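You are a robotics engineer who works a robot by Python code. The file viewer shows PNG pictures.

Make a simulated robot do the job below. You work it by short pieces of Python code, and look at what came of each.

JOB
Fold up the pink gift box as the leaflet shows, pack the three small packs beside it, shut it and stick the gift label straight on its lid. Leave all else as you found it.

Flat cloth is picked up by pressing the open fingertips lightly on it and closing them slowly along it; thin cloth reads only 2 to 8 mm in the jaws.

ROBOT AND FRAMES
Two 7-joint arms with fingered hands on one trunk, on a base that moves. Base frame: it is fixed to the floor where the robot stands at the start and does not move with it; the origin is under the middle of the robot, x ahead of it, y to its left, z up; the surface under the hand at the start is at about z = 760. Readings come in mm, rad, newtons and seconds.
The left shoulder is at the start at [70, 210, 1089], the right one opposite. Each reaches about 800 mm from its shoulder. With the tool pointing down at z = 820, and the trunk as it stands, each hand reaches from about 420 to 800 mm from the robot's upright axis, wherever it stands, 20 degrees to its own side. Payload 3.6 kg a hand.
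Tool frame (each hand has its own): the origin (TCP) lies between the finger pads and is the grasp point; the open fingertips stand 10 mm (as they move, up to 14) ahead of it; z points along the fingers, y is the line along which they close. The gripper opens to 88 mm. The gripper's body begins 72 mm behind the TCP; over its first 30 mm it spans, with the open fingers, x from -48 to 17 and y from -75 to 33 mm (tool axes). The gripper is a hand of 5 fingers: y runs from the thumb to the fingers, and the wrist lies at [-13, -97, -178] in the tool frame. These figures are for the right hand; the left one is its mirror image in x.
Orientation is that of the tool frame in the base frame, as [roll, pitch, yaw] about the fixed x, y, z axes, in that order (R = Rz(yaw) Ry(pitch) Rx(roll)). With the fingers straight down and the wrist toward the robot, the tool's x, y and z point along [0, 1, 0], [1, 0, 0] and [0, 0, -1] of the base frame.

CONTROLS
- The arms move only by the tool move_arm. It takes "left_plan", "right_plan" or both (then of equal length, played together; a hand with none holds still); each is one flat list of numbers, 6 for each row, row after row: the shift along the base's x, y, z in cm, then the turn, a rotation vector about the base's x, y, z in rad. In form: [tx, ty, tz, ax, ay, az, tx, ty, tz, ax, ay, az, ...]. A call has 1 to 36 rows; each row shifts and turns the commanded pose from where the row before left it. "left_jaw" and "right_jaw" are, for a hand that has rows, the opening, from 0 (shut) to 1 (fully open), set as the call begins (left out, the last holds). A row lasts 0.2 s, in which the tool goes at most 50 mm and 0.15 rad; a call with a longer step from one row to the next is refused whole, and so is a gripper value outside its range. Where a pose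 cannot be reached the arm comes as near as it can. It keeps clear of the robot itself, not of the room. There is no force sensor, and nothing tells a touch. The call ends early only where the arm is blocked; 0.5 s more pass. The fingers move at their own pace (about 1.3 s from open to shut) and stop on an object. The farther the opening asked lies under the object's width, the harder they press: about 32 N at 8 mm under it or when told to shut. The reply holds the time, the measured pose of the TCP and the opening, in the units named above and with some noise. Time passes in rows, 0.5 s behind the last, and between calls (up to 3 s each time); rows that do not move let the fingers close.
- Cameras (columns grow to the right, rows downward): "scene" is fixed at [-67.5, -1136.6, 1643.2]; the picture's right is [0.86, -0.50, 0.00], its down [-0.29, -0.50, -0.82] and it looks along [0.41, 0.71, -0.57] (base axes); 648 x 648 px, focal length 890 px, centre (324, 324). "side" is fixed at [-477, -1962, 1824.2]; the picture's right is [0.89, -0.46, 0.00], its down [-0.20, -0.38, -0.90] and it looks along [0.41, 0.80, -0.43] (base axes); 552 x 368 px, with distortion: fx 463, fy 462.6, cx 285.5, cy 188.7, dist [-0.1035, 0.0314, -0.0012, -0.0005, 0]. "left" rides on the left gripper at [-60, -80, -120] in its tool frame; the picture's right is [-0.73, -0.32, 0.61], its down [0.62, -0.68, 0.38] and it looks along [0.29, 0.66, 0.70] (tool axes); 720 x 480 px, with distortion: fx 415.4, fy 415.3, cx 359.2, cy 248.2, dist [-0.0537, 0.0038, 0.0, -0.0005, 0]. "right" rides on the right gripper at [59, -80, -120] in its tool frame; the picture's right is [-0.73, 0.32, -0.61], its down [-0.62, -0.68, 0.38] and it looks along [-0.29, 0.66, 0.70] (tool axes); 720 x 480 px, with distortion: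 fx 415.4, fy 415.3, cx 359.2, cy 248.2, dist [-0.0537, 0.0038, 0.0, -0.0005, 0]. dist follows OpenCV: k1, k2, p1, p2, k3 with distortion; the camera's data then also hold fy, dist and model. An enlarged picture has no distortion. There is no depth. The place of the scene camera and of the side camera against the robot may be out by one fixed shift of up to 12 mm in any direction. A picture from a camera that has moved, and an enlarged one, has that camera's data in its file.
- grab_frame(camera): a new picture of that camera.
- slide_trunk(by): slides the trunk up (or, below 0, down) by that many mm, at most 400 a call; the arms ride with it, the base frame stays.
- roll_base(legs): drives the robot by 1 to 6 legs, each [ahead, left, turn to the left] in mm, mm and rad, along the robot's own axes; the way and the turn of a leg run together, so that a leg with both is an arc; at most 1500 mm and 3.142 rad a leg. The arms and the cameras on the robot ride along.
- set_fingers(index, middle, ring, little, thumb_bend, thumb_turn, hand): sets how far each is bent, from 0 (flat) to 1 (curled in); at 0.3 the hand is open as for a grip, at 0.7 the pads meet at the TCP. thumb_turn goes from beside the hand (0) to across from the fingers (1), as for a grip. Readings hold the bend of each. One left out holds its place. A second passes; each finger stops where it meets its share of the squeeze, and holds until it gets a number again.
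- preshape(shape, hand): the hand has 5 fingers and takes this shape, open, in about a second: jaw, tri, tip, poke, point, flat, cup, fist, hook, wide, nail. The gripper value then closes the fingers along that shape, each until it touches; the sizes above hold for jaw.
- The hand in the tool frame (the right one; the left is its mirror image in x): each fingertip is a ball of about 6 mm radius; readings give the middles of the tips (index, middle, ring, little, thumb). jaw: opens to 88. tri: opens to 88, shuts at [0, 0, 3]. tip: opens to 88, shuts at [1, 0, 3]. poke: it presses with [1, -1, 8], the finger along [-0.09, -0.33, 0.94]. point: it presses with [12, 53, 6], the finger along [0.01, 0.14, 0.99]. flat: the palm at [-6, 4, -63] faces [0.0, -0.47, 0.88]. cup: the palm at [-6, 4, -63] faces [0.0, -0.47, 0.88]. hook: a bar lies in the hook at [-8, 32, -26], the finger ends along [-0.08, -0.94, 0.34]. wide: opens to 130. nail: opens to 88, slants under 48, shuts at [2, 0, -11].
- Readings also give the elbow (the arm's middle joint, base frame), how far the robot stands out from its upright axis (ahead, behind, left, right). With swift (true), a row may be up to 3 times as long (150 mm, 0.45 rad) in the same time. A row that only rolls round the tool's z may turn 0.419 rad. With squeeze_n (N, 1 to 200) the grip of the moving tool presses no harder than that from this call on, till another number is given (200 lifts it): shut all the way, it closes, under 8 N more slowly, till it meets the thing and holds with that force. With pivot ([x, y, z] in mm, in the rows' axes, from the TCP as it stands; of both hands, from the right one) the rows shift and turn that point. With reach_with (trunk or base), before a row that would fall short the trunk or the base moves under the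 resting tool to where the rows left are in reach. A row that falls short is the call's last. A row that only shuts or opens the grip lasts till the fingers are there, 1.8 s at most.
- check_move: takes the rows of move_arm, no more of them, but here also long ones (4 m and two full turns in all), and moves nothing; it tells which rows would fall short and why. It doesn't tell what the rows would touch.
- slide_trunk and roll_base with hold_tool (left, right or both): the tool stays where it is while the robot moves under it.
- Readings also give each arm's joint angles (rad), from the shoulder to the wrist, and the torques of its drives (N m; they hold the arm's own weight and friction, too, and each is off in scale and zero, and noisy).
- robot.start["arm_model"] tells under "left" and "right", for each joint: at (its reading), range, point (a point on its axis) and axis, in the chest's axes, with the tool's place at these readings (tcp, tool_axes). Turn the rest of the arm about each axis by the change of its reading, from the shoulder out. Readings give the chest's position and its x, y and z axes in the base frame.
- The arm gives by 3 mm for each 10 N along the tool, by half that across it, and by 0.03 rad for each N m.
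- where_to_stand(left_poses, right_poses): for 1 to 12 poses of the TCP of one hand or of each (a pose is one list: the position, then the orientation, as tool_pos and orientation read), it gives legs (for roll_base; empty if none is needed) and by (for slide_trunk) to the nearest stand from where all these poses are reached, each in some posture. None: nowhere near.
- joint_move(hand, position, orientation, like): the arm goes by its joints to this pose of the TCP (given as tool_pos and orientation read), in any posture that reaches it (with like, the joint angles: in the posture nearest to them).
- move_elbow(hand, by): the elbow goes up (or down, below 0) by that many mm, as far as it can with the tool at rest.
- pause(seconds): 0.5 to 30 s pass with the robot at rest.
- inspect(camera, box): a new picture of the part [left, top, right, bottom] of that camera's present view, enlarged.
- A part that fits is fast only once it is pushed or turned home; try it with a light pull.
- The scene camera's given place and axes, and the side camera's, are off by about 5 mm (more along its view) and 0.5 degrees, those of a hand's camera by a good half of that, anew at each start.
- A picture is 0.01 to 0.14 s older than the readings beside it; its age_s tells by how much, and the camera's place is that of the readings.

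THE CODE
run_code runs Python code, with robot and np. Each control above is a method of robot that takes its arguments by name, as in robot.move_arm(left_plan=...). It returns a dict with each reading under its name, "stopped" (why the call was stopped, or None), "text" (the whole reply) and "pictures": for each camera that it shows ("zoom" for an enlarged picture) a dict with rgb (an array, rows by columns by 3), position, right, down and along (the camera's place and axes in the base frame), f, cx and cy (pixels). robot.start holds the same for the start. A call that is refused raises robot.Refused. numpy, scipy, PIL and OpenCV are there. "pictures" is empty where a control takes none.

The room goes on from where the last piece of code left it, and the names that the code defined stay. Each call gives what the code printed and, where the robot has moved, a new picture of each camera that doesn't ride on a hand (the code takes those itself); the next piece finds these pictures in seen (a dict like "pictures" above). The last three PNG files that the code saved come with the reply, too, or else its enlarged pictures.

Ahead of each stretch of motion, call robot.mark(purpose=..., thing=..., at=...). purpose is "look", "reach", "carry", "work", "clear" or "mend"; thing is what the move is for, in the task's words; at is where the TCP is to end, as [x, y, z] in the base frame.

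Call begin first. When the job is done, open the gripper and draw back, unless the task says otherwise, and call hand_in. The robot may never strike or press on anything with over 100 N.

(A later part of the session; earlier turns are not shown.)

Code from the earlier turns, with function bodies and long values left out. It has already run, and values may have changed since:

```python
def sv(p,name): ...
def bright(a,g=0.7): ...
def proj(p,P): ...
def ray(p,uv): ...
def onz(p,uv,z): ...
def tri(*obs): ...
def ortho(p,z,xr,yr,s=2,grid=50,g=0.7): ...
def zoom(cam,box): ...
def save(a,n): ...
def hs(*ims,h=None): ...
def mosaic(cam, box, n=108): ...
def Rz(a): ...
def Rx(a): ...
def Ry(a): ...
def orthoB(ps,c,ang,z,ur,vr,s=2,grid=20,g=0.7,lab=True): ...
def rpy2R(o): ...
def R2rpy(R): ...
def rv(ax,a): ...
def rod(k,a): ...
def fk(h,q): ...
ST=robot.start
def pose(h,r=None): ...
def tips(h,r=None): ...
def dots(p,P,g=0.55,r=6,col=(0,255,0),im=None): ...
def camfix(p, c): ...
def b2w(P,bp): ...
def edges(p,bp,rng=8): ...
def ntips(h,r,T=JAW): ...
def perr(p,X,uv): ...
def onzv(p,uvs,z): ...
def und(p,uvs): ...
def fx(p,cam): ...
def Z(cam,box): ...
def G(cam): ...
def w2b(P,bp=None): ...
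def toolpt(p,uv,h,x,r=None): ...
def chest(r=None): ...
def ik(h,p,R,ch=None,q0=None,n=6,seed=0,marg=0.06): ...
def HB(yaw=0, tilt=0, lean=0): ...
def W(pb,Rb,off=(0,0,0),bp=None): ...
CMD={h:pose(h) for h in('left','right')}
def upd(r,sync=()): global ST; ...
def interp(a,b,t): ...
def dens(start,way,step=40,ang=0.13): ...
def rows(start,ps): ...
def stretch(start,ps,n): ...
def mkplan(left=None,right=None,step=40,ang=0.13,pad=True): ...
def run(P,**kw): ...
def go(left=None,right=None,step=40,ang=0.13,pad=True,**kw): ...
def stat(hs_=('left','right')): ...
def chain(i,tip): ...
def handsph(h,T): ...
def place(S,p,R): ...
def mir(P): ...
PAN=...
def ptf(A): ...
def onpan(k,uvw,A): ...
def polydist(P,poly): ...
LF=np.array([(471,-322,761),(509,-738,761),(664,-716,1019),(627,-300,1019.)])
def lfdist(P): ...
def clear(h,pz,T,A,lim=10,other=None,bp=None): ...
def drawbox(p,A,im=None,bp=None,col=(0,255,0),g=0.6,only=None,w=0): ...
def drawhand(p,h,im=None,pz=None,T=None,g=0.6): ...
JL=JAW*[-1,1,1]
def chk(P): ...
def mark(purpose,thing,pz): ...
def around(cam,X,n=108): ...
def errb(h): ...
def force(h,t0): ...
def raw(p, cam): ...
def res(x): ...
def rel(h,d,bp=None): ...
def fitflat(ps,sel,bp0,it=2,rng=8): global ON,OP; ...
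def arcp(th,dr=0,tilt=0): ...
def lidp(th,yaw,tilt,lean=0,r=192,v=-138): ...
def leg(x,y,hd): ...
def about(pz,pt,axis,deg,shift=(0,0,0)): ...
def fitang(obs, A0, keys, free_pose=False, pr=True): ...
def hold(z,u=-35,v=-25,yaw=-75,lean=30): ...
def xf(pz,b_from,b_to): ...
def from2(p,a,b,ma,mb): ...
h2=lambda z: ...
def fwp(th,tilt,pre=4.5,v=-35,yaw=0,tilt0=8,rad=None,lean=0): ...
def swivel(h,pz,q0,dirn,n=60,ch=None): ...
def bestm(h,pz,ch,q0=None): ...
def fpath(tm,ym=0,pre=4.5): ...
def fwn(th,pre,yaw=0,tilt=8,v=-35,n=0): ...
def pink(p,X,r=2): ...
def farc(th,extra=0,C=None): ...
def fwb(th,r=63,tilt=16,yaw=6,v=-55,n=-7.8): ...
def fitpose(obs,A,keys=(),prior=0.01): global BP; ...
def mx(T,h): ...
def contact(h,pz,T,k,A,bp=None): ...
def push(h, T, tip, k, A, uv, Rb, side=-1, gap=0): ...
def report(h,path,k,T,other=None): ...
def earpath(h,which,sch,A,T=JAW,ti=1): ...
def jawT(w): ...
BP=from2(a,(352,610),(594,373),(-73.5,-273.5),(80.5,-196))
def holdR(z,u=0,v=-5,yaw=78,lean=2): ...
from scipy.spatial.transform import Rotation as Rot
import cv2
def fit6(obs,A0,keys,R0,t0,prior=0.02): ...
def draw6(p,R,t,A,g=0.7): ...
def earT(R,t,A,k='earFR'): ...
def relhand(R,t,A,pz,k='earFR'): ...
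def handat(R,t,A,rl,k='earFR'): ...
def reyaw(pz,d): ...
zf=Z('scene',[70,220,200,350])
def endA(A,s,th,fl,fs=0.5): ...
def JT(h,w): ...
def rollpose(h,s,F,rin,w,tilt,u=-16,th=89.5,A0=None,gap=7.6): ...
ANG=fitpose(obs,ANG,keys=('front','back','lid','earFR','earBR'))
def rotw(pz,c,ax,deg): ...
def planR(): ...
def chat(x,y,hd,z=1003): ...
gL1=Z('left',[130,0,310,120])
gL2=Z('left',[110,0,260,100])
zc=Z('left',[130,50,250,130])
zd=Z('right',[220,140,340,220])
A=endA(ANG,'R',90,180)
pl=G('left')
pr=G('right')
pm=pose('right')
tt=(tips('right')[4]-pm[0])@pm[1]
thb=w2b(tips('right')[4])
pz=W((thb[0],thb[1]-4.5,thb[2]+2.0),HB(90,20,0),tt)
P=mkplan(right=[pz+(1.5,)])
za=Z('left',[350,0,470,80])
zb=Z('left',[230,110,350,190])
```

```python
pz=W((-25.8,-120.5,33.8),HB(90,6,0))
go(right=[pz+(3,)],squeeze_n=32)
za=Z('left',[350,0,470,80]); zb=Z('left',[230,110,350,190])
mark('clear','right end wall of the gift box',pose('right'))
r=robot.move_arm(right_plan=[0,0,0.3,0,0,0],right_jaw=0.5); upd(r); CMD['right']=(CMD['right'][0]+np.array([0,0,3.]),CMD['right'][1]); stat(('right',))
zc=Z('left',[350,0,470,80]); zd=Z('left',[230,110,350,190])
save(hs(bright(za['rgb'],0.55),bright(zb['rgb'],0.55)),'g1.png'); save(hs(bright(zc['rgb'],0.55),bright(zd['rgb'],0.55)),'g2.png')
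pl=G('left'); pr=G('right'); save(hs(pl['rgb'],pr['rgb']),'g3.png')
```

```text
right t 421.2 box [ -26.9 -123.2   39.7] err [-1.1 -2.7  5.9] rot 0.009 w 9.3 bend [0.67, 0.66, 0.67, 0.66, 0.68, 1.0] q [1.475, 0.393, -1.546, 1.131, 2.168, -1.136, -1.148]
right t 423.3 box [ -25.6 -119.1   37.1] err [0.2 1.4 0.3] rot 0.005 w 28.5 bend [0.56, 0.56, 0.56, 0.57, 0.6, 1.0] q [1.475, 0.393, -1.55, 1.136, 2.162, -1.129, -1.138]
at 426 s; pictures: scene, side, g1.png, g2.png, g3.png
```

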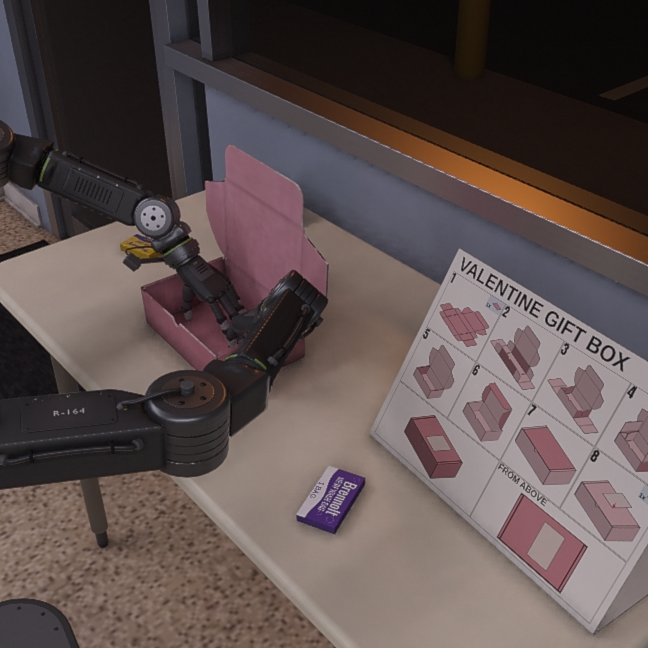

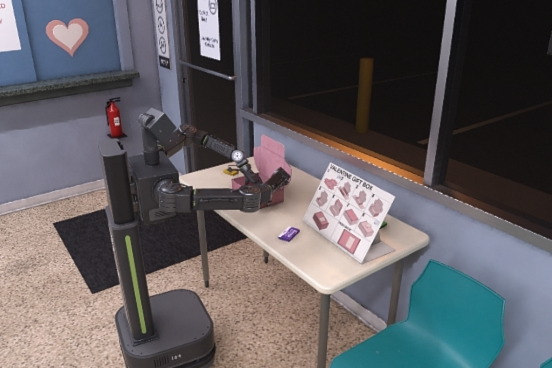

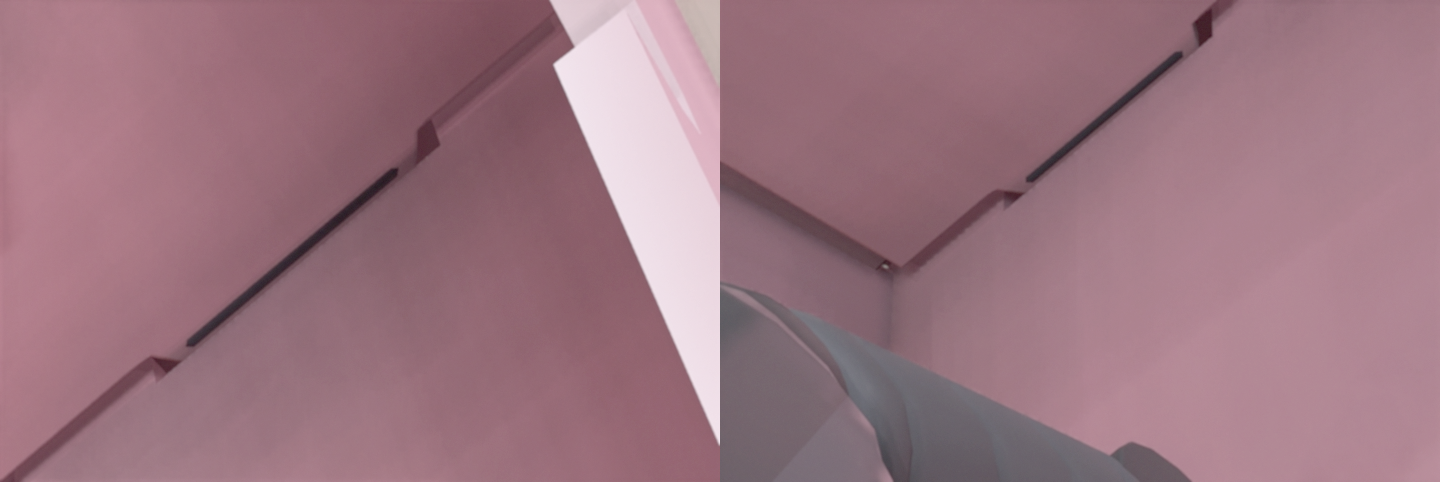

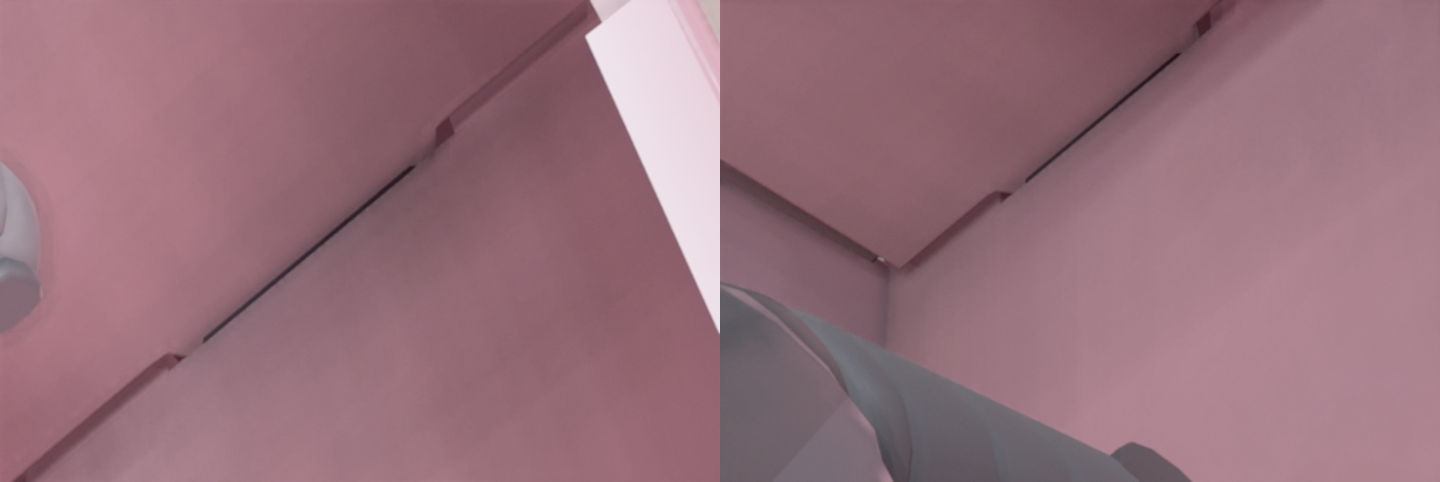

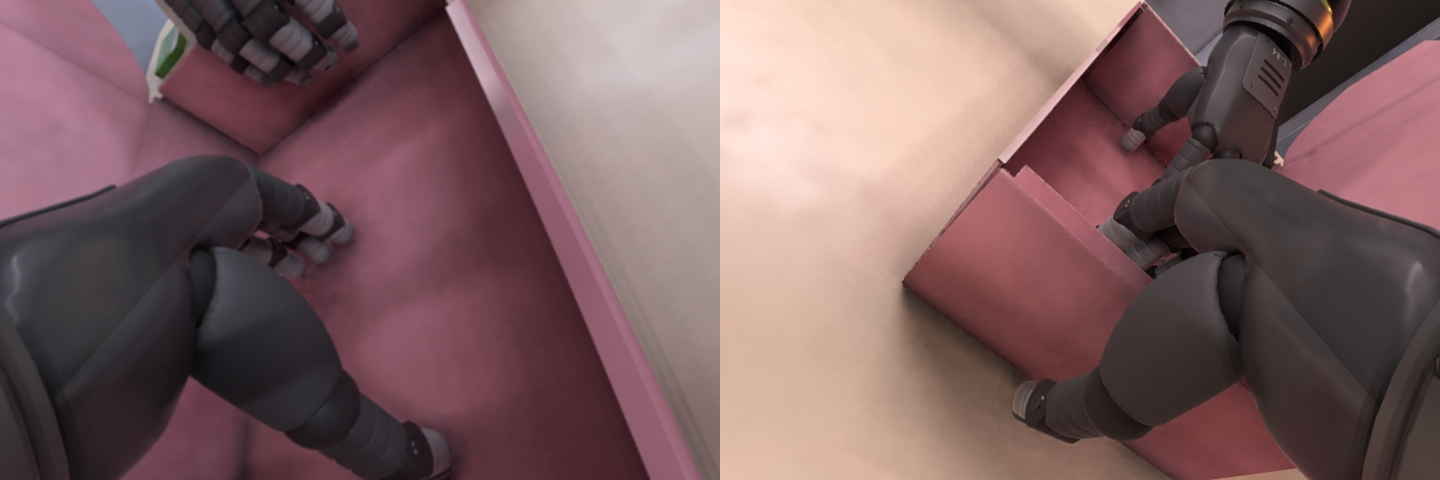

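```python
ANG=endA(ANG,'R',90,180)
print('bottoms',np.round(onz(gL2,(268,378),760)),np.round(onz(gL2,(364,252),760)),np.round(onz(gL1,(375,350),760)))
print('tri',tri((gL2,(364,252)),(gL1,(375,350))),tri((gL2,(328,226)),(gL1,(351,330))),tri((gL2,(262,208)),(gL1,(270,290))))
for zt in (778,781,784):
    print(zt,[np.round(onz(gL2,q,zt)[:2]).tolist() for q in [(231,352),(328,226),(262,208)]],[np.round(onz(gL1,q,zt)[:2]).tolist() for q in [(351,330),(270,290),(336,222)]])
print('stand support foot',np.round(onz(gL1,(446,368),765)),np.round(onz(gL1,(695,152),765)),'plate',np.round(onz(gL1,(432,362),765)),np.round(onz(gL1,(415,480),765)),np.round(onz(gL1,(490,478),765)),np.round(onz(gL1,(660,345),765)))
print(LF)
zsd=Z('side',[290,140,450,280]); save(bright(zsd['rgb'],0.85),'g1.png')
sd=G('side'); save(cv2.resize(sd['rgb'],None,fx=2,fy=2,interpolation=cv2.INTER_CUBIC),'g2.png')
```

```text
bottoms [ 776. -442.  760.] [ 720. -456.  760.] [ 719. -455.  760.]
tri (array([ 716.9, -452.2,  760.9]), [0.1, 0.1]) (array([ 715.9, -451.1,  773.2]), [0.4, 0.4]) (array([ 801.7, -546.6,  773.4]), [0.8, 0.8])
778 [[753.0, -417.0], [698.0, -427.0], [781.0, -519.0]] [[706.0, -439.0], [790.0, -533.0], [742.0, -539.0]]
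781 [[740.0, -403.0], [686.0, -412.0], [767.0, -502.0]] [[700.0, -431.0], [782.0, -524.0], [735.0, -530.0]]
784 [[727.0, -388.0], [674.0, -397.0], [753.0, -484.0]] [[693.0, -423.0], [775.0, -514.0], [729.0, -520.0]]
stand support foot [ 654. -389.  765.] [ 528. -399.  765.] plate [ 664. -401.  765.] [ 661. -336.  765.] [ 615. -306.  765.] [ 537. -311.  765.]
[[ 471. -322.  761.]
 [ 509. -738.  761.]
 [ 664. -716. 1019.]
 [ 627. -300. 1019.]]
at 429 s; pictures: g1.png, g2.png
```

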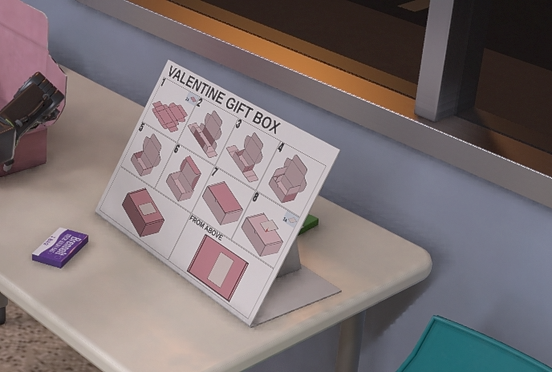

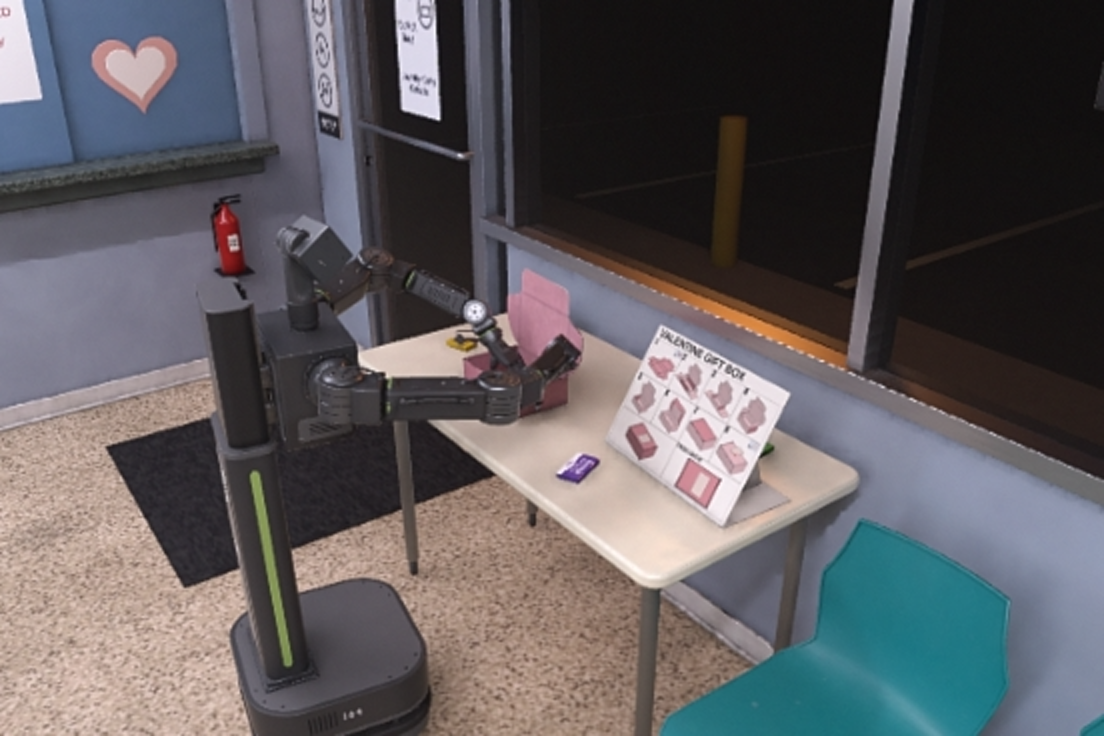

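```python
zy=Z('scene',[90,195,198,303]); save(bright(zy['rgb'],0.7),'g1.png')
print(np.round([onz(zf,q,760) for q in [(252,150),(393,196),(481,152)]],1))
for zt in (776,778,780): print(zt,[np.round(onz(zf,q,zt)[:2],1).tolist() for q in [(249,117),(333,70),(478,125),(393,167)]])
zb=around('scene',b2w((0,20,40),BP),220); save(drawbox(zb,ANG),'g2.png')
am=robot.start['arm_model']['left']; print(am)
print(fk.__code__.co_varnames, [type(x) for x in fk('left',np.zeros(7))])
```

```text
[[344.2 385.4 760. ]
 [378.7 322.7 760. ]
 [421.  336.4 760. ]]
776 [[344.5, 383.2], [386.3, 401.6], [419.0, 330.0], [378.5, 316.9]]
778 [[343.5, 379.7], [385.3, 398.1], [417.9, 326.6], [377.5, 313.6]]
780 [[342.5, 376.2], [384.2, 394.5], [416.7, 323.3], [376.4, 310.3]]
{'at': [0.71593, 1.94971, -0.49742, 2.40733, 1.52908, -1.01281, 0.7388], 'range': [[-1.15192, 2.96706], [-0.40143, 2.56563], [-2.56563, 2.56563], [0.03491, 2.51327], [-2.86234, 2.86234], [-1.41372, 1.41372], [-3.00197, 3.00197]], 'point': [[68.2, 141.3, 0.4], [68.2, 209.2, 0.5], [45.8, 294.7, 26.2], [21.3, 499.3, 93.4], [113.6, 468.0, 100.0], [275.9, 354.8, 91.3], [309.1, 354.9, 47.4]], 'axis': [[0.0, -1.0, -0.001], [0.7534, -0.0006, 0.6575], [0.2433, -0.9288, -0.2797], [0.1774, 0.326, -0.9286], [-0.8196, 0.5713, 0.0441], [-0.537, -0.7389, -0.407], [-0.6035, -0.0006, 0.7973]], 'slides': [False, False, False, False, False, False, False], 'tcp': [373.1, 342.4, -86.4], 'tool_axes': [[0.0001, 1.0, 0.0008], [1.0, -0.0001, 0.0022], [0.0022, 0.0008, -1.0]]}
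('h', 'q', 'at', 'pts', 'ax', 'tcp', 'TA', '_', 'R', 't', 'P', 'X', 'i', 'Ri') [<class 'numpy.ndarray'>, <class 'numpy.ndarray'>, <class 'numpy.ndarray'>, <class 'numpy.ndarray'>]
at 432 s; pictures: g1.png, g2.png
```

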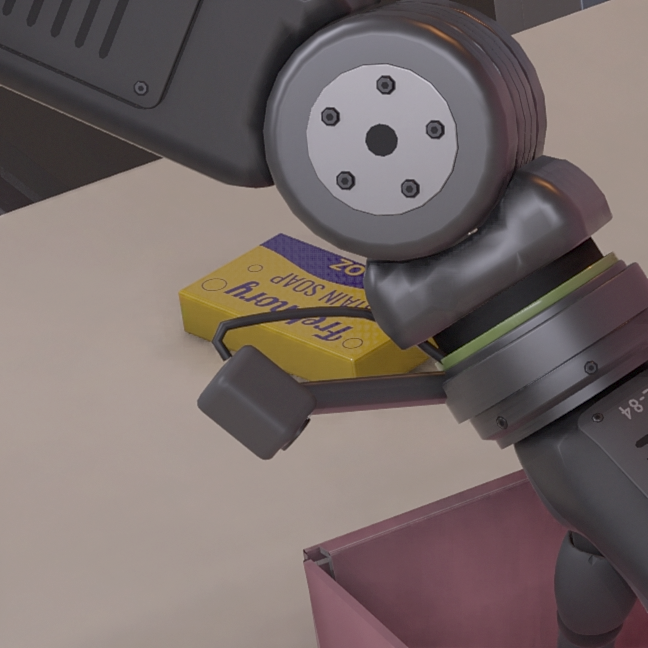

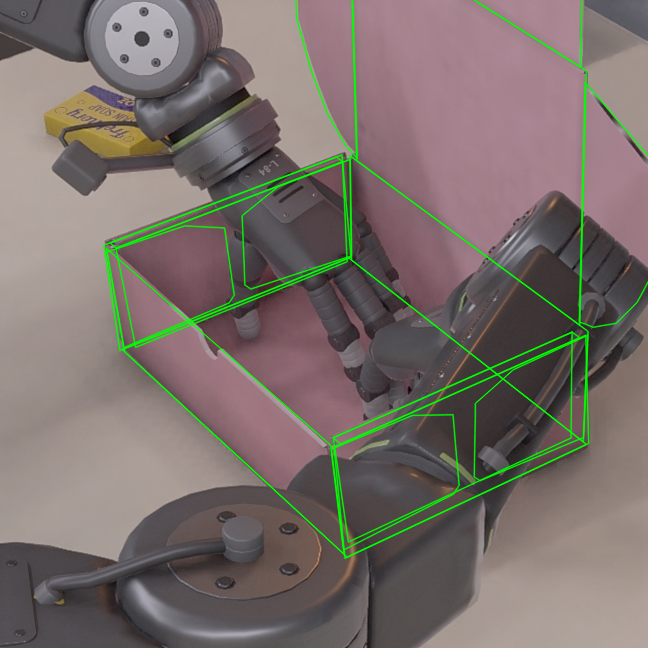

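```python
def HW(yaw,tilt=0,lean=0):
    return Rot.from_euler('z',yaw,degrees=True).as_matrix()@HB(0,tilt,lean)
def Ww(p,R,off=(0,0,0)): return (np.array(p,float)-R@np.array(off,float),R)
ANG.update({'front':89.5,'back':87,'lid':1,'earFR':90,'earBR':90})
for h_,w,v in (('right',65,-48),('left',56,56)):
    for u in (31,26,22,-26,-30):
        pz=W((u,v,15.8),HB(0,0,0),(-4 if h_=='right' else 4,0,0))
        print(h_,u,{k:v_ for k,v_ in clear(h_,pz,JT(h_,w),ANG,lim=12).items() if k not in('base','table')})
PUR=np.array([353,-407.4,772.3]); YEL=np.array([382.7,361.3,773.3])
gP=Ww(PUR,HW(-56),(-4,0,0)); gY=Ww(YEL,HW(22),(4,0,0))
for h_,q in (('right',gP),('right',(gP[0]+[0,0,110],gP[1])),('right',W((26,-48,16),HB(0))),('right',W((26,-48,115),HB(0))),('left',gY),('left',W((26,56,16),HB(0))),('left',W((26,56,115),HB(0)))): print(h_,np.round(q[0]),bestm(h_,q,None))
print(clear('right',gP,jawT(75),ANG,lim=60))
```

```text
right 31 {'back': ('mid0', -7.5), 'lid': ('mid0', 9.6)}
right 26 {'back': ('mid0', -2.5)}
right 22 {'back': ('mid0', 1.5)}
right -26 {'front': ('th2', 6.9)}
right -30 {'front': ('th2', 2.9)}
left 31 {'back': ('mid0', -5.5), 'lid': ('mid0', 10.8)}
left 26 {'back': ('mid0', -0.5)}
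left 22 {'back': ('mid0', 3.5)}
left -26 {'front': ('th2', 11.3)}
left -30 {'front': ('th2', 7.3)}
right [ 356. -405.  772.] (np.float64(0.14), 3, 1101)
right [ 356. -405.  882.] (np.float64(0.06), 6, 1155)
right [420. -38. 776.] (np.float64(0.44), 2, 1047)
right [420. -38. 875.] (np.float64(0.44), 6, 1117)
left [384. 358. 773.] (np.float64(0.56), 6, 1022)
left [406.  65. 776.] (np.float64(0.43), 3, 1067)
left [406.  65. 875.] (np.float64(0.38), 3, 1131)
{'table': ('mid2', 1.6)}
at 432 s; pictures: none, as the robot has not moved
```

```python
def plane(p,a,b):
    r1=ray(p,a); r2=ray(p,b)
    r1=r1[1] if isinstance(r1,tuple) else r1; r2=r2[1] if isinstance(r2,tuple) else r2
    n=np.cross(r1,r2); return n/np.linalg.norm(n),p['position']
n1,o1=plane(gL1,(446,368),(170,0)); n2,o2=plane(gL2,(422,248),(215,0))
d=np.cross(n1,n2); d/=np.linalg.norm(d); print('wedge edge dir',d,'sin between',np.linalg.norm(np.cross(n1,n2)))
# edge assumed to lie in the plane of the wedge's left side (y about -389)
for p,px in ((gL1,(446,368)),(gL1,(300,175)),(gL1,(170,0)),(gL2,(422,248)),(gL2,(215,0))):
    r=ray(p,px); r=r[1] if isinstance(r,tuple) else r
    nrm=np.array([-0.09,0.996,0]); t=(np.array([654,-389,765])-p['position'])@nrm/(r@nrm); print(np.round(p['position']+t*r))
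sc=G('scene'); z1=Z('scene',[140,20,248,128]); z2=Z('side',[225,95,285,135]); save(hs(bright(z1['rgb'],0.6),bright(z2['rgb'],0.6),h=600),'g1.png'); print(z2['rgb'].shape)
print('legs',np.round(onz(sd,(206.5,286),0)),np.round(onz(sd,(266,262),0)),np.round(onz(sd,(325,296),735)),np.round(onz(sd,(400,260),735)))
print('table',[np.round(onz(sd,q,760)).tolist() for q in [(326,291),(428,238),(180,178)]])
z3=Z('side',[340,180,440,280]); save(bright(z3['rgb'],0.8),'g2.png')
z4=Z('side',[90,240,250,368]); save(bright(z4['rgb'],0.7),'g3.png')
```

```text
wedge edge dir [-0.257 -0.069  0.964] sin between 0.04346140470412727
[ 654. -389.  765.]
[ 631. -391.  843.]
[ 614. -393.  899.]
[ 654. -389.  765.]
[ 633. -391.  835.]
(372, 552, 3)
legs [186. 389.   0.] [642. 460.   0.] [ 285. -817.  735.] [ 689. -764.  735.]
table [[286.0, -821.0, 760.0], [886.0, -716.0, 760.0], [99.0, 427.0, 760.0]]
at 436 s; pictures: g1.png, g2.png, g3.png
```

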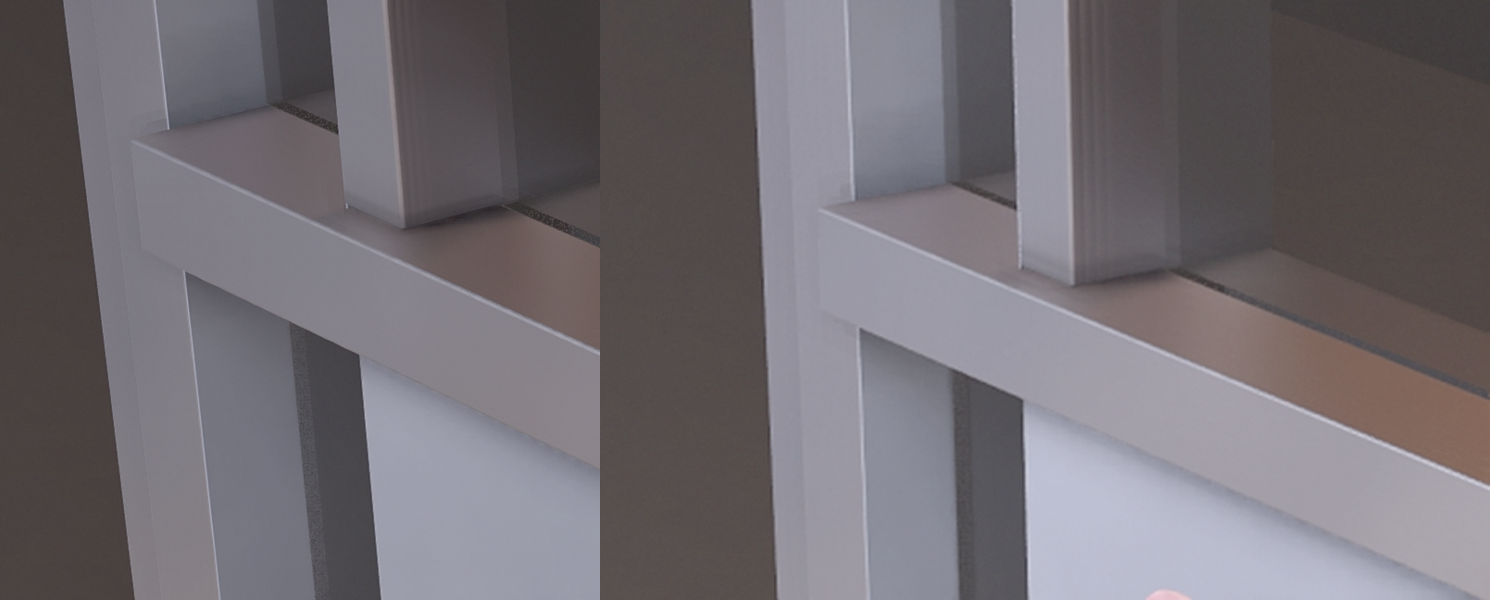

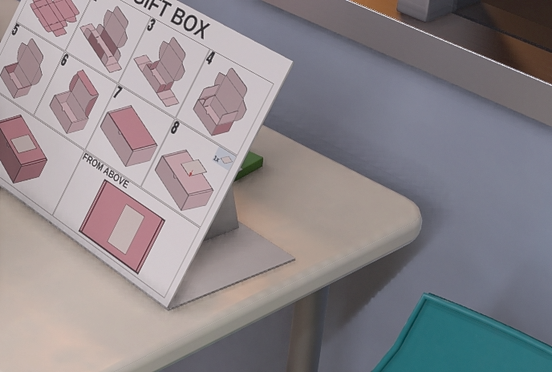

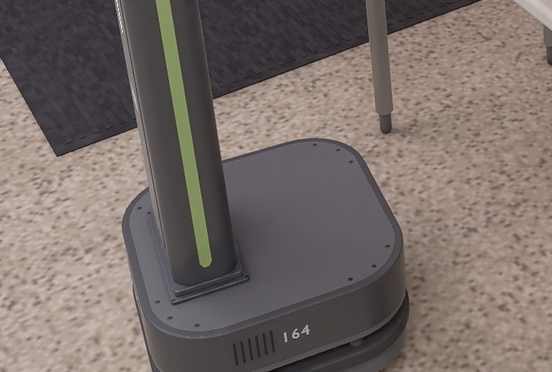

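```python
print('sill',tri((z1,(133,141)),(z2,(136.4,128.3))),tri((z1,(142,249)),(z2,(138,193))),tri((z1,(405,228)),(z2,(294,176))))
print('green far corner in side',np.round(onz(z3,(262,158),773)),'plate corner',np.round(onz(z3,(295,260),763)),'wedge',np.round(onz(z3,(239,227),763)))
print('base', [np.round(onz(z4,q,300)).tolist() for q in [(205,275),(345,150),(392,265),(180,335),(135,205)]])
q=np.array(ST['left_joint angles']); o=fk('left',q); print([x.shape for x in o]); c,CR=chest(); print(np.round(c+o[2]@CR.T),np.round(c+CR@o[0]),ST['left_tool_pos'],ST['left_elbow'])
print(ik('left',*gY)[:1])
```

```text
sill (array([666.3, 892. , 976.2]), [2.2, 2.2]) (array([694.6, 968.5, 904.6]), [4.3, 4.3]) (array([713. , 724.8, 978.5]), [6.5, 6.5])
green far corner in side [ 795. -540.  773.] plate corner [ 689. -730.  763.] wedge [ 677. -644.  763.]
base [[-312.0, -230.0, 300.0], [-10.0, -23.0, 300.0], [-33.0, -350.0, 300.0], [-374.0, -343.0, 300.0], [-384.0, 0.0, 300.0]]
[(3,), (3, 3), (7, 3), (7, 3)]
[[-122.   42. 1011.]
 [-121.  110. 1011.]
 [ -54.  171. 1027.]
 [ 121.  295. 1053.]
 [ 207.  258. 1023.]
 [ 344.  137.  949.]
 [ 359.  106.  905.]] [379.  42. 772.] [381.1, 44.2, 770.5] [123.0, 295.6, 1050.8]
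(1.325534708030318e-05,)
at 436 s; pictures: none, as the robot has not moved
```

```python
LIM={h_:np.array(robot.start['arm_model'][h_]['range']) for h_ in('left','right')}
def jac(h_,q):
    P,Q,J0,X=fk(h_,q); return P,Q,J0,np.vstack([np.cross(X,P-J0).T/300,X.T])
def solve(h_,q,pt,Rt,it=40):
    for _ in range(it):
        P,Q,J0,J=jac(h_,q); e=np.r_[(pt-P)/300,Rot.from_matrix(Rt@Q.T).as_rotvec()]
        if np.abs(e).max()<2e-4: return q,True
        dq=J.T@np.linalg.solve(J@J.T+1e-4*np.eye(6),e); m=np.abs(dq).max(); q=q+dq*min(1,0.3/m)
    return q,False
def family(h_,pz,ch,q0,n=16,ds=0.12):
    c,CR=ch; pt=CR.T@(pz[0]-c); Rt=CR.T@pz[1]
    q,ok=solve(h_,np.array(q0,float),pt,Rt,80)
    if not ok: return []
    out=[q]
    for sg in (1,-1):
        qq=q.copy(); prev=None
        for i in range(n):
            J=jac(h_,qq)[3]; nv=np.linalg.svd(J)[2][-1]
            if prev is None: nv=nv*sg*np.sign(nv[2] or 1)
            elif nv@prev<0: nv=-nv
            prev=nv; qq,ok=solve(h_,qq+ds*nv,pt,Rt)
            if not ok: break
            out.append(qq) if sg>0 else out.insert(0,qq)
    return out
def marg(h_,q): return np.minimum(q-LIM[h_][:,0],LIM[h_][:,1]-q).min()
def quadpts(Qd,n=14,m=14):
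    a,b,c,d=map(np.array,Qd); s=np.linspace(0,1,n)[:,None,None]; t=np.linspace(0,1,m)[None,:,None]
    return ((1-s)*(1-t)*a+s*(1-t)*b+s*t*c+(1-s)*t*d).reshape(-1,3)
from scipy.spatial import cKDTree
def obstacles(A):
    O={'board':quadpts(LF,50,36),'wedge':np.vstack([quadpts([(654,-389,765),(677,-644,765),(621,-649,950),(598,-394,950)],30,22),quadpts([(654,-389,765),(480,-404,765),(598,-394,950),(598,-394,950)],20,20)])}
    pts=[]
    for k in ('lid','tuck','flapL','flapR','front','back','outL','outR'):
        poly=np.array(PAN[k][2],float); lo=poly.min(0); hi=poly.max(0); Rk,tk=ptf(A)[k]
        g=np.array([(a,b,0) for a in np.linspace(lo[0],hi[0],12) for b in np.linspace(lo[1],hi[1],16)])
        pts.append(np.array([b2w(Rk@x+tk,BP) for x in g]))
    O['box']=np.vstack(pts)
    return {k:cKDTree(v) for k,v in O.items()}
def armsph(h_,q,ch):
    c,CR=ch; P,Q,J0,X=fk(h_,q); J0=c+J0@CR.T; P=c+CR@P; Q=CR@Q; S=[];N=[]
    for nm,a,b,r,n in (('upper',J0[1],J0[3],55,8),('elbow',J0[3],J0[3],64,1),('fore',J0[3],J0[5],48,9),('wrist',J0[5],J0[5],52,1),('cuff',J0[6],P+Q@np.array([13 if h_=='left' else -13,-40,-100]),38,3)):
        for t in np.linspace(0,1,n): S.append(np.r_[a+(b-a)*t,r]); N.append(nm)
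    S.append(np.r_[P+Q@np.array([-60 if h_=='left' else 59,-80,-120]),24]); N.append('cam')
    return np.array(S),N,J0
def armclear(h_,q,ch,O):
    S,N,J0=armsph(h_,q,ch); res={}
    for k,t in O.items():
        d=t.query(S[:,:3])[0]-S[:,3]; i=d.argmin(); res[k]=(round(d[i]),N[i])
    d=(835+0.134*(-400-S[:,1]))-S[:,0]-S[:,3]; i=d.argmin(); res['sill']=(round(d[i]),N[i])
    d=S[:,2]-760-S[:,3]; i=d.argmin(); res['table']=(round(d[i]),N[i])
    return res,J0
OB=obstacles(ANG)
GRN=np.array([760,-498,767.]); 
gG=Ww(GRN,HW(-75.6,0,0),(9,0,0))
def chat(x,y,hd,z): 
    R=Rot.from_euler('z',hd).as_matrix(); return (np.array([x,y,z])+R@np.array([2,0,0]),R)
res=[]
for hd in (-0.3,-0.55,-0.8,-1.05):
  for x in (120,170,220):
    for y in (-120,-200,-280,-360):
      for z in (1100,1180,1260):
        ch=chat(x,y,hd,z); F=[q for q in family('left',gG,ch,(1.5,0.7,-1.5,1.2,1.5,-0.5,0),n=10,ds=0.2) if marg('left',q)>0.1]
        if not F: continue
        cl=[min(v[0] for v in armclear('left',q,ch,OB)[0].values()) for q in F]
        res.append((sum(c>20 for c in cl)/len(cl),max(cl),round(max(marg('left',q) for q,c in zip(F,cl) if c>=min(20,max(cl))),2),len(F),hd,x,y,z))
res.sort(reverse=True)
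for r_ in res[:25]: print(r_)
```

```text
(1.0, 26, np.float64(1.05), 20, -1.05, 220, -200, 1260)
(1.0, 26, np.float64(1.03), 21, -1.05, 170, -360, 1260)
(1.0, 26, np.float64(0.9), 16, -1.05, 170, -280, 1180)
(1.0, 26, np.float64(0.79), 15, -1.05, 170, -360, 1180)
(1.0, 26, np.float64(0.73), 17, -0.8, 220, -360, 1180)
(1.0, 26, np.float64(0.61), 15, -1.05, 170, -360, 1100)
(1.0, 26, np.float64(0.6), 15, -1.05, 220, -360, 1180)
(1.0, 26, np.float64(0.43), 15, -1.05, 220, -360, 1100)
(0.9333333333333333, 26, np.float64(0.73), 15, -1.05, 170, -280, 1100)
(0.9047619047619048, 26, np.float64(1.02), 21, -1.05, 220, -120, 1260)
(0.8947368421052632, 26, np.float64(0.85), 19, -1.05, 220, -360, 1260)
(0.8666666666666667, 26, np.float64(0.56), 15, -0.8, 220, -360, 1100)
(0.8571428571428571, 26, np.float64(1.03), 21, -0.8, 220, -280, 1260)
(0.8125, 26, np.float64(0.96), 16, -1.05, 170, -200, 1180)
(0.8095238095238095, 26, np.float64(1.15), 21, -1.05, 170, -280, 1260)
(0.8095238095238095, 26, np.float64(0.98), 21, -0.8, 220, -200, 1260)
(0.8095238095238095, 26, np.float64(0.98), 21, -0.8, 220, -360, 1260)
(0.7777777777777778, 26, np.float64(0.9), 18, -0.55, 220, -360, 1180)
(0.7619047619047619, 26, np.float64(1.07), 21, -1.05, 170, -200, 1260)
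(0.75, 26, np.float64(0.95), 16, -0.8, 170, -280, 1180)
(0.6666666666666666, 26, np.float64(0.75), 15, -0.8, 170, -360, 1100)
(0.6190476190476191, 26, np.float64(0.99), 21, -0.55, 220, -360, 1260)
(0.5882352941176471, 26, np.float64(0.88), 17, -0.8, 220, -200, 1180)
(0.5882352941176471, 26, np.float64(0.87), 17, -0.55, 220, -280, 1180)
(0.5789473684210527, 26, np.float64(0.91), 19, -0.8, 170, -360, 1260)
at 436 s; pictures: none, as the robot has not moved
```

```python
nE=np.array([0.989,0.147]); E0=np.array([140,150.])
def standat(y,hd,m=35):
    ph=np.radians(8.5)-hd; d=-60*np.cos(ph)+75*np.sin(ph)+m
    x=E0[0]+(-d-nE[1]*(y-E0[1]))/nE[0]; return x
print('edge check',[np.round(onz(sc,q,760)).tolist() for q in [(0,300),(130,435),(230,540),(330,640)]])
res=[]
for hd in (-0.55,-0.7,-0.85,-1.0,-1.15):
    for y in (-260,-320,-380,-440):
      x=round(standat(y,hd))
      for z in (1140,1200,1260,1320):
        ch=chat(x,y,hd,z); F=[q for q in family('left',gG,ch,(1.5,0.7,-1.5,1.2,1.5,-0.5,0),n=10,ds=0.2) if marg('left',q)>0.1]
        if not F: continue
        cl=[min(v[0] for k,v in armclear('left',q,ch,OB)[0].items() if k in('board','box')) for q in F]
        res.append((round(sum(c>25 for c in cl)/len(cl),2),max(cl),min(cl),round(float(max(marg('left',q) for q,c in zip(F,cl) if c>=min(20,max(cl)))),2),len(F),hd,x,y,z))
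res.sort(reverse=True)
for r_ in res[:16]: print(r_)
```

```text
edge check [[95.0, 329.0, 760.0], [168.0, -138.0, 760.0], [207.0, -396.0, 760.0], [241.0, -590.0, 760.0]]
(0.7, 30, 24, 0.7, 10, -1.0, 139, -380, 1260)
(0.5, 31, 21, 1.1, 12, -1.0, 148, -440, 1260)
(0.42, 28, 21, 1.11, 12, -1.15, 136, -440, 1260)
(0.4, 32, 19, 0.91, 20, -1.15, 136, -440, 1200)
(0.36, 30, 19, 0.88, 11, -0.85, 161, -440, 1320)
(0.35, 32, -11, 0.65, 20, -0.7, 167, -380, 1200)
(0.35, 31, -2, 0.59, 20, -0.85, 153, -380, 1200)
(0.33, 30, -19, 0.52, 21, -0.55, 181, -380, 1200)
(0.32, 31, -10, 0.46, 19, -0.7, 176, -440, 1200)
(0.3, 32, -19, 0.51, 20, -0.55, 190, -440, 1200)
(0.3, 29, -7, 0.51, 20, -0.85, 144, -320, 1200)
(0.29, 28, -14, 0.54, 21, -0.7, 158, -320, 1200)
(0.26, 28, -12, 0.58, 19, -0.85, 161, -440, 1200)
(0.24, 28, -28, 0.66, 17, -0.7, 176, -440, 1260)
(0.23, 29, 14, 1.03, 13, -1.0, 148, -440, 1320)
(0.22, 28, -28, 0.56, 18, -0.7, 167, -380, 1260)
at 436 s; pictures: none, as the robot has not moved
```

```python
E0=np.array([126,150.])
for hd,y,z in [(-1.0,-380,1240),(-1.0,-440,1240),(-0.85,-400,1230)]:
    x=round(standat(y,hd,32)); ch=chat(x,y,hd,z)
    for lean in (0,-7,7):
        g=Ww(GRN,HW(-75.6,0,lean),(9,0,0)); F=[q for q in family('left',g,ch,(1.5,0.7,-1.5,1.2,1.5,-0.5,0),n=10,ds=0.2) if marg('left',q)>0.1]
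        print(hd,x,y,z,'lean',lean,np.round(g[1][:,2],2),len(F))
        for q in F[::5]:
            r_,J0=armclear('left',q,ch,OB); print('   ',np.round(q,2),'elb',np.round(J0[3]),{k:v for k,v in r_.items() if k!='table'})
```

```text
-1.0 128 -380 1240 lean 0 [ 0.  0. -1.] 15
    [ 1.    1.27 -1.9   1.36  2.75 -0.13 -1.34] elb [ 632. -250. 1170.] {'board': (20, 'fore'), 'wedge': (26, 'cam'), 'box': (178, 'elbow'), 'sill': (44, 'wrist')}
    [ 0.65  1.28 -1.43  1.36  2.14 -0.2  -0.84] elb [ 622. -233. 1152.] {'board': (12, 'fore'), 'wedge': (26, 'cam'), 'box': (152, 'elbow'), 'sill': (44, 'wrist')}
    [ 0.16  1.2  -0.74  1.36  1.7  -0.38 -0.62] elb [ 599. -211. 1116.] {'board': (-5, 'fore'), 'wedge': (26, 'cam'), 'box': (110, 'elbow'), 'sill': (44, 'wrist')}
-1.0 128 -380 1240 lean -7 [-0.12 -0.03 -0.99] 13
    [ 0.83  1.26 -1.66  1.26  2.71 -0.32 -1.28] elb [ 628. -248. 1157.] {'board': (24, 'fore'), 'wedge': (42, 'cam'), 'box': (168, 'elbow'), 'sill': (22, 'wrist')}
    [ 0.38  1.22 -1.03  1.26  2.2  -0.42 -0.95] elb [ 611. -227. 1128.] {'board': (9, 'fore'), 'wedge': (42, 'cam'), 'box': (132, 'elbow'), 'sill': (22, 'wrist')}
    [ 0.02  1.03 -0.34  1.26  1.7  -0.66 -0.77] elb [ 576. -213. 1075.] {'board': (-22, 'fore'), 'wedge': (42, 'cam'), 'box': (69, 'elbow'), 'sill': (22, 'wrist')}
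-1.0 128 -380 1240 lean 7 [ 0.12  0.03 -0.99] 21
    [ 1.2   1.26 -2.17  1.45 -0.68 -0.07  2.09] elb [ 637. -260. 1183.] {'board': (10, 'fore'), 'wedge': (10, 'cam'), 'box': (191, 'upper'), 'sill': (63, 'cuff')}
    [ 1.08  1.28 -2.    1.45 -0.01 -0.05  1.38] elb [ 634. -251. 1176.] {'board': (8, 'fore'), 'wedge': (10, 'cam'), 'box': (183, 'upper'), 'sill': (63, 'cuff')}
    [ 0.94  1.29 -1.83  1.45  0.65 -0.06  0.66] elb [ 630. -244. 1169.] {'board': (7, 'fore'), 'wedge': (10, 'cam'), 'box': (172, 'elbow'), 'sill': (63, 'cuff')}
    [ 0.59  1.29 -1.38  1.45  1.14 -0.15  0.06] elb [ 620. -227. 1151.] {'board': (2, 'fore'), 'wedge': (10, 'cam'), 'box': (147, 'elbow'), 'sill': (63, 'cuff')}
    [ 0.07  1.18 -0.64  1.45  1.23 -0.34 -0.26] elb [ 593. -203. 1111.] {'board': (-19, 'fore'), 'wedge': (10, 'cam'), 'box': (98, 'elbow'), 'sill': (63, 'cuff')}
-1.0 137 -440 1240 lean 0 [ 0.  0. -1.] 11
    [ 0.4   1.4  -1.27  1.44  2.67 -0.17 -1.4 ] elb [ 622. -258. 1170.] {'board': (16, 'fore'), 'wedge': (26, 'cam'), 'box': (178, 'elbow'), 'sill': (44, 'wrist')}
    [-0.06  1.34 -0.69  1.44  2.14 -0.25 -0.99] elb [ 608. -241. 1150.] {'board': (5, 'fore'), 'wedge': (26, 'cam'), 'box': (149, 'elbow'), 'sill': (44, 'wrist')}
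    [-0.36  1.08 -0.08  1.44  1.61 -0.53 -0.76] elb [ 564. -221. 1092.] {'board': (-27, 'fore'), 'wedge': (26, 'cam'), 'box': (79, 'elbow'), 'sill': (44, 'wrist')}
-1.0 137 -440 1240 lean -7 [-0.12 -0.03 -0.99] 9
    [ 0.38  1.37 -1.22  1.33  2.73 -0.35 -1.41] elb [ 622. -262. 1162.] {'board': (22, 'fore'), 'wedge': (42, 'cam'), 'box': (177, 'elbow'), 'sill': (22, 'wrist')}
    [-0.09  1.27 -0.57  1.33  2.25 -0.45 -1.09] elb [ 602. -243. 1134.] {'board': (8, 'fore'), 'wedge': (42, 'cam'), 'box': (139, 'elbow'), 'sill': (22, 'wrist')}
-1.0 137 -440 1240 lean 7 [ 0.12  0.03 -0.99] 21
    [ 0.56  1.42 -1.49  1.53 -0.48 -0.01  1.71] elb [ 625. -260. 1178.] {'board': (5, 'fore'), 'wedge': (10, 'cam'), 'box': (185, 'elbow'), 'sill': (63, 'cuff')}
    [ 0.51  1.42 -1.43  1.53  0.22 -0.01  1.  ] elb [ 624. -259. 1177.] {'board': (5, 'fore'), 'wedge': (10, 'cam'), 'box': (183, 'elbow'), 'sill': (63, 'cuff')}
    [ 0.45  1.42 -1.36  1.53  0.92 -0.02  0.29] elb [ 623. -257. 1175.] {'board': (4, 'fore'), 'wedge': (10, 'cam'), 'box': (180, 'elbow'), 'sill': (63, 'cuff')}
    [ 0.1   1.39 -0.95  1.53  1.41 -0.08 -0.26] elb [ 615. -246. 1165.] {'board': (1, 'fore'), 'wedge': (10, 'cam'), 'box': (163, 'elbow'), 'sill': (63, 'cuff')}
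    [-0.38  1.18 -0.21  1.53  1.37 -0.34 -0.49] elb [ 577. -218. 1116.] {'board': (-26, 'fore'), 'wedge': (10, 'cam'), 'box': (102, 'elbow'), 'sill': (63, 'cuff')}
-0.85 145 -400 1230 lean 0 [ 0.  0. -1.] 17
    [ 1.28  1.13 -2.2   1.42  2.7  -0.09 -1.24] elb [ 643. -245. 1171.] {'board': (25, 'fore'), 'wedge': (26, 'cam'), 'box': (175, 'upper'), 'sill': (44, 'wrist')}
    [ 1.07  1.17 -1.88  1.42  2.01 -0.17 -0.67] elb [ 634. -227. 1153.] {'board': (17, 'fore'), 'wedge': (26, 'cam'), 'box': (156, 'upper'), 'sill': (44, 'wrist')}
    [ 0.57  1.16 -1.18  1.42  1.61 -0.37 -0.48] elb [ 611. -202. 1114.] {'board': (1, 'fore'), 'wedge': (26, 'cam'), 'box': (110, 'elbow'), 'sill': (44, 'wrist')}
    [ 0.13  0.96 -0.44  1.42  1.32 -0.67 -0.55] elb [ 566. -192. 1049.] {'board': (-18, 'fore'), 'wedge': (26, 'cam'), 'box': (37, 'elbow'), 'sill': (44, 'wrist')}
-0.85 145 -400 1230 lean -7 [-0.12 -0.03 -0.99] 15
    [ 1.14  1.14 -1.98  1.32  2.67 -0.28 -1.21] elb [ 638. -239. 1156.] {'board': (29, 'fore'), 'wedge': (42, 'cam'), 'box': (165, 'upper'), 'sill': (22, 'wrist')}
    [ 0.74  1.16 -1.4   1.32  2.1  -0.4  -0.83] elb [ 620. -215. 1124.] {'board': (13, 'fore'), 'wedge': (42, 'cam'), 'box': (128, 'elbow'), 'sill': (22, 'wrist')}
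    [ 0.3   1.04 -0.68  1.32  1.66 -0.64 -0.68] elb [ 588. -201. 1073.] {'board': (-12, 'fore'), 'wedge': (42, 'cam'), 'box': (70, 'elbow'), 'sill': (22, 'wrist')}
-0.85 145 -400 1230 lean 7 [ 0.12  0.03 -0.99] 21
    [ 1.37  1.11 -2.33  1.5  -0.28 -0.09  1.72] elb [ 646. -252. 1180.] {'board': (13, 'fore'), 'wedge': (10, 'cam'), 'box': (183, 'upper'), 'sill': (63, 'cuff')}
    [ 1.26  1.15 -2.16  1.5   0.37 -0.1   0.99] elb [ 641. -239. 1170.] {'board': (11, 'fore'), 'wedge': (10, 'cam'), 'box': (171, 'upper'), 'sill': (63, 'cuff')}
    [ 1.01  1.19 -1.81  1.5   0.93 -0.17  0.31] elb [ 631. -220. 1150.] {'board': (6, 'fore'), 'wedge': (10, 'cam'), 'box': (149, 'elbow'), 'sill': (63, 'cuff')}
    [ 0.5   1.17 -1.13  1.5   1.13 -0.34 -0.1 ] elb [ 606. -196. 1111.] {'board': (-12, 'fore'), 'wedge': (10, 'cam'), 'box': (102, 'elbow'), 'sill': (63, 'cuff')}
    [ 0.07  0.94 -0.39  1.5   1.07 -0.64 -0.42] elb [ 556. -186. 1043.] {'board': (-26, 'fore'), 'wedge': (10, 'cam'), 'box': (24, 'elbow'), 'sill': (63, 'cuff')}
at 436 s; pictures: none, as the robot has not moved
```

```python
gY=Ww(YEL,HW(20),(4,0,0)); gP=Ww([353,-407.4,769.0],HW(35),(-5,0,0))
hY=(gY[0]+np.array([-6,-8,55]),gY[1]); hP=(gP[0]+np.array([-4,6,55]),gP[1])
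pl0=w2b(pose('left')[0]); pr0=w2b(pose('right')[0])
lway=[W((pl0[0],pl0[1],35),HB(-74,0,2)),W((-8,50,96),HB(-66,0,0)),W((-22,170,112),HB(-32,0,0)),W((0,290,100),HB(2,0,0)),hY]
rway=[W((pr0[0],pr0[1]-1,66),HB(90,4,0)),W((-28,-126,98),HB(84,0,0)),W((-62,-270,104),HB(52,0,0)),hP]
for q in dens(pose('left'),lway,step=45): 
    c_=clear('left',q,JL,ANG,lim=10)
    if c_: print('L',np.round(w2b(q[0])),c_)
for q in dens(pose('right'),rway,step=45): 
    c_=clear('right',q,jawT(44),ANG,lim=10)
    if c_: print('R',np.round(w2b(q[0])),c_)
P=mkplan(left=lway,right=rway,step=45,ang=0.14); print(len(P['left']))
if chk(P):
    mark('reach','yellow pack and purple pack',hY); run(P)
    r=robot.preshape(shape='wide',hand='right'); upd(r); stat(('right',))
    p,R=pose('right'); WT=(tips('right')-p)@R; print(np.round(WT,1))
pl=G('left'); pr=G('right')
YC=np.array([(344.5,384,774.5),(387,403.5,774.5),(420,333.5,774.5),(378.8,319.5,774.5)]); PC=np.array([(296,-412.6,773.5),(327,-458.2,773.5),(409.4,-403,773.5),(378.5,-357.4,773.5)])
save(hs(dots(pl,YC),dots(pr,PC)),'g2.png')
zb=around('scene',b2w((0,0,60),BP),250); save(drawbox(zb,ANG),'g1.png')
```

```text
15
every row is in reach
left t 442.7 box [ 36.2 341.9  69.1] err [ 2.1 -0.1  0.7] rot 0.002 w 85.8 bend [0.31, 0.3, 0.3, 0.3, 0.3, 0.97] q [2.007, 1.237, -2.143, 1.604, 1.222, -0.935, 0.869]
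right t 442.7 box [ -93.3 -394.3   62.9] err [-0.7  0.5 -1.2] rot 0.008 w 44.2 bend [0.5, 0.5, 0.5, 0.5, 0.51, 1.0] q [1.705, 1.21, -1.77, 1.765, 1.66, -0.852, -0.094]
right t 443.6 box [ -93.3 -394.3   63. ] err [-0.7  0.5 -1.1] rot 0.008 w 129.8 bend [0.14, 0.16, 0.14, 0.06, 0.0, 1.0] q [1.705, 1.21, -1.77, 1.765, 1.66, -0.852, -0.094]
[[  4.5  68.7 -12.4]
 [-10.4  69.9 -10.5]
 [-22.7  69.3 -11.6]
 [-38.6  61.6 -26.8]
 [ -0.9 -70.  -11.9]]
at 444 s; pictures: scene, side, g2.png, g1.png
```

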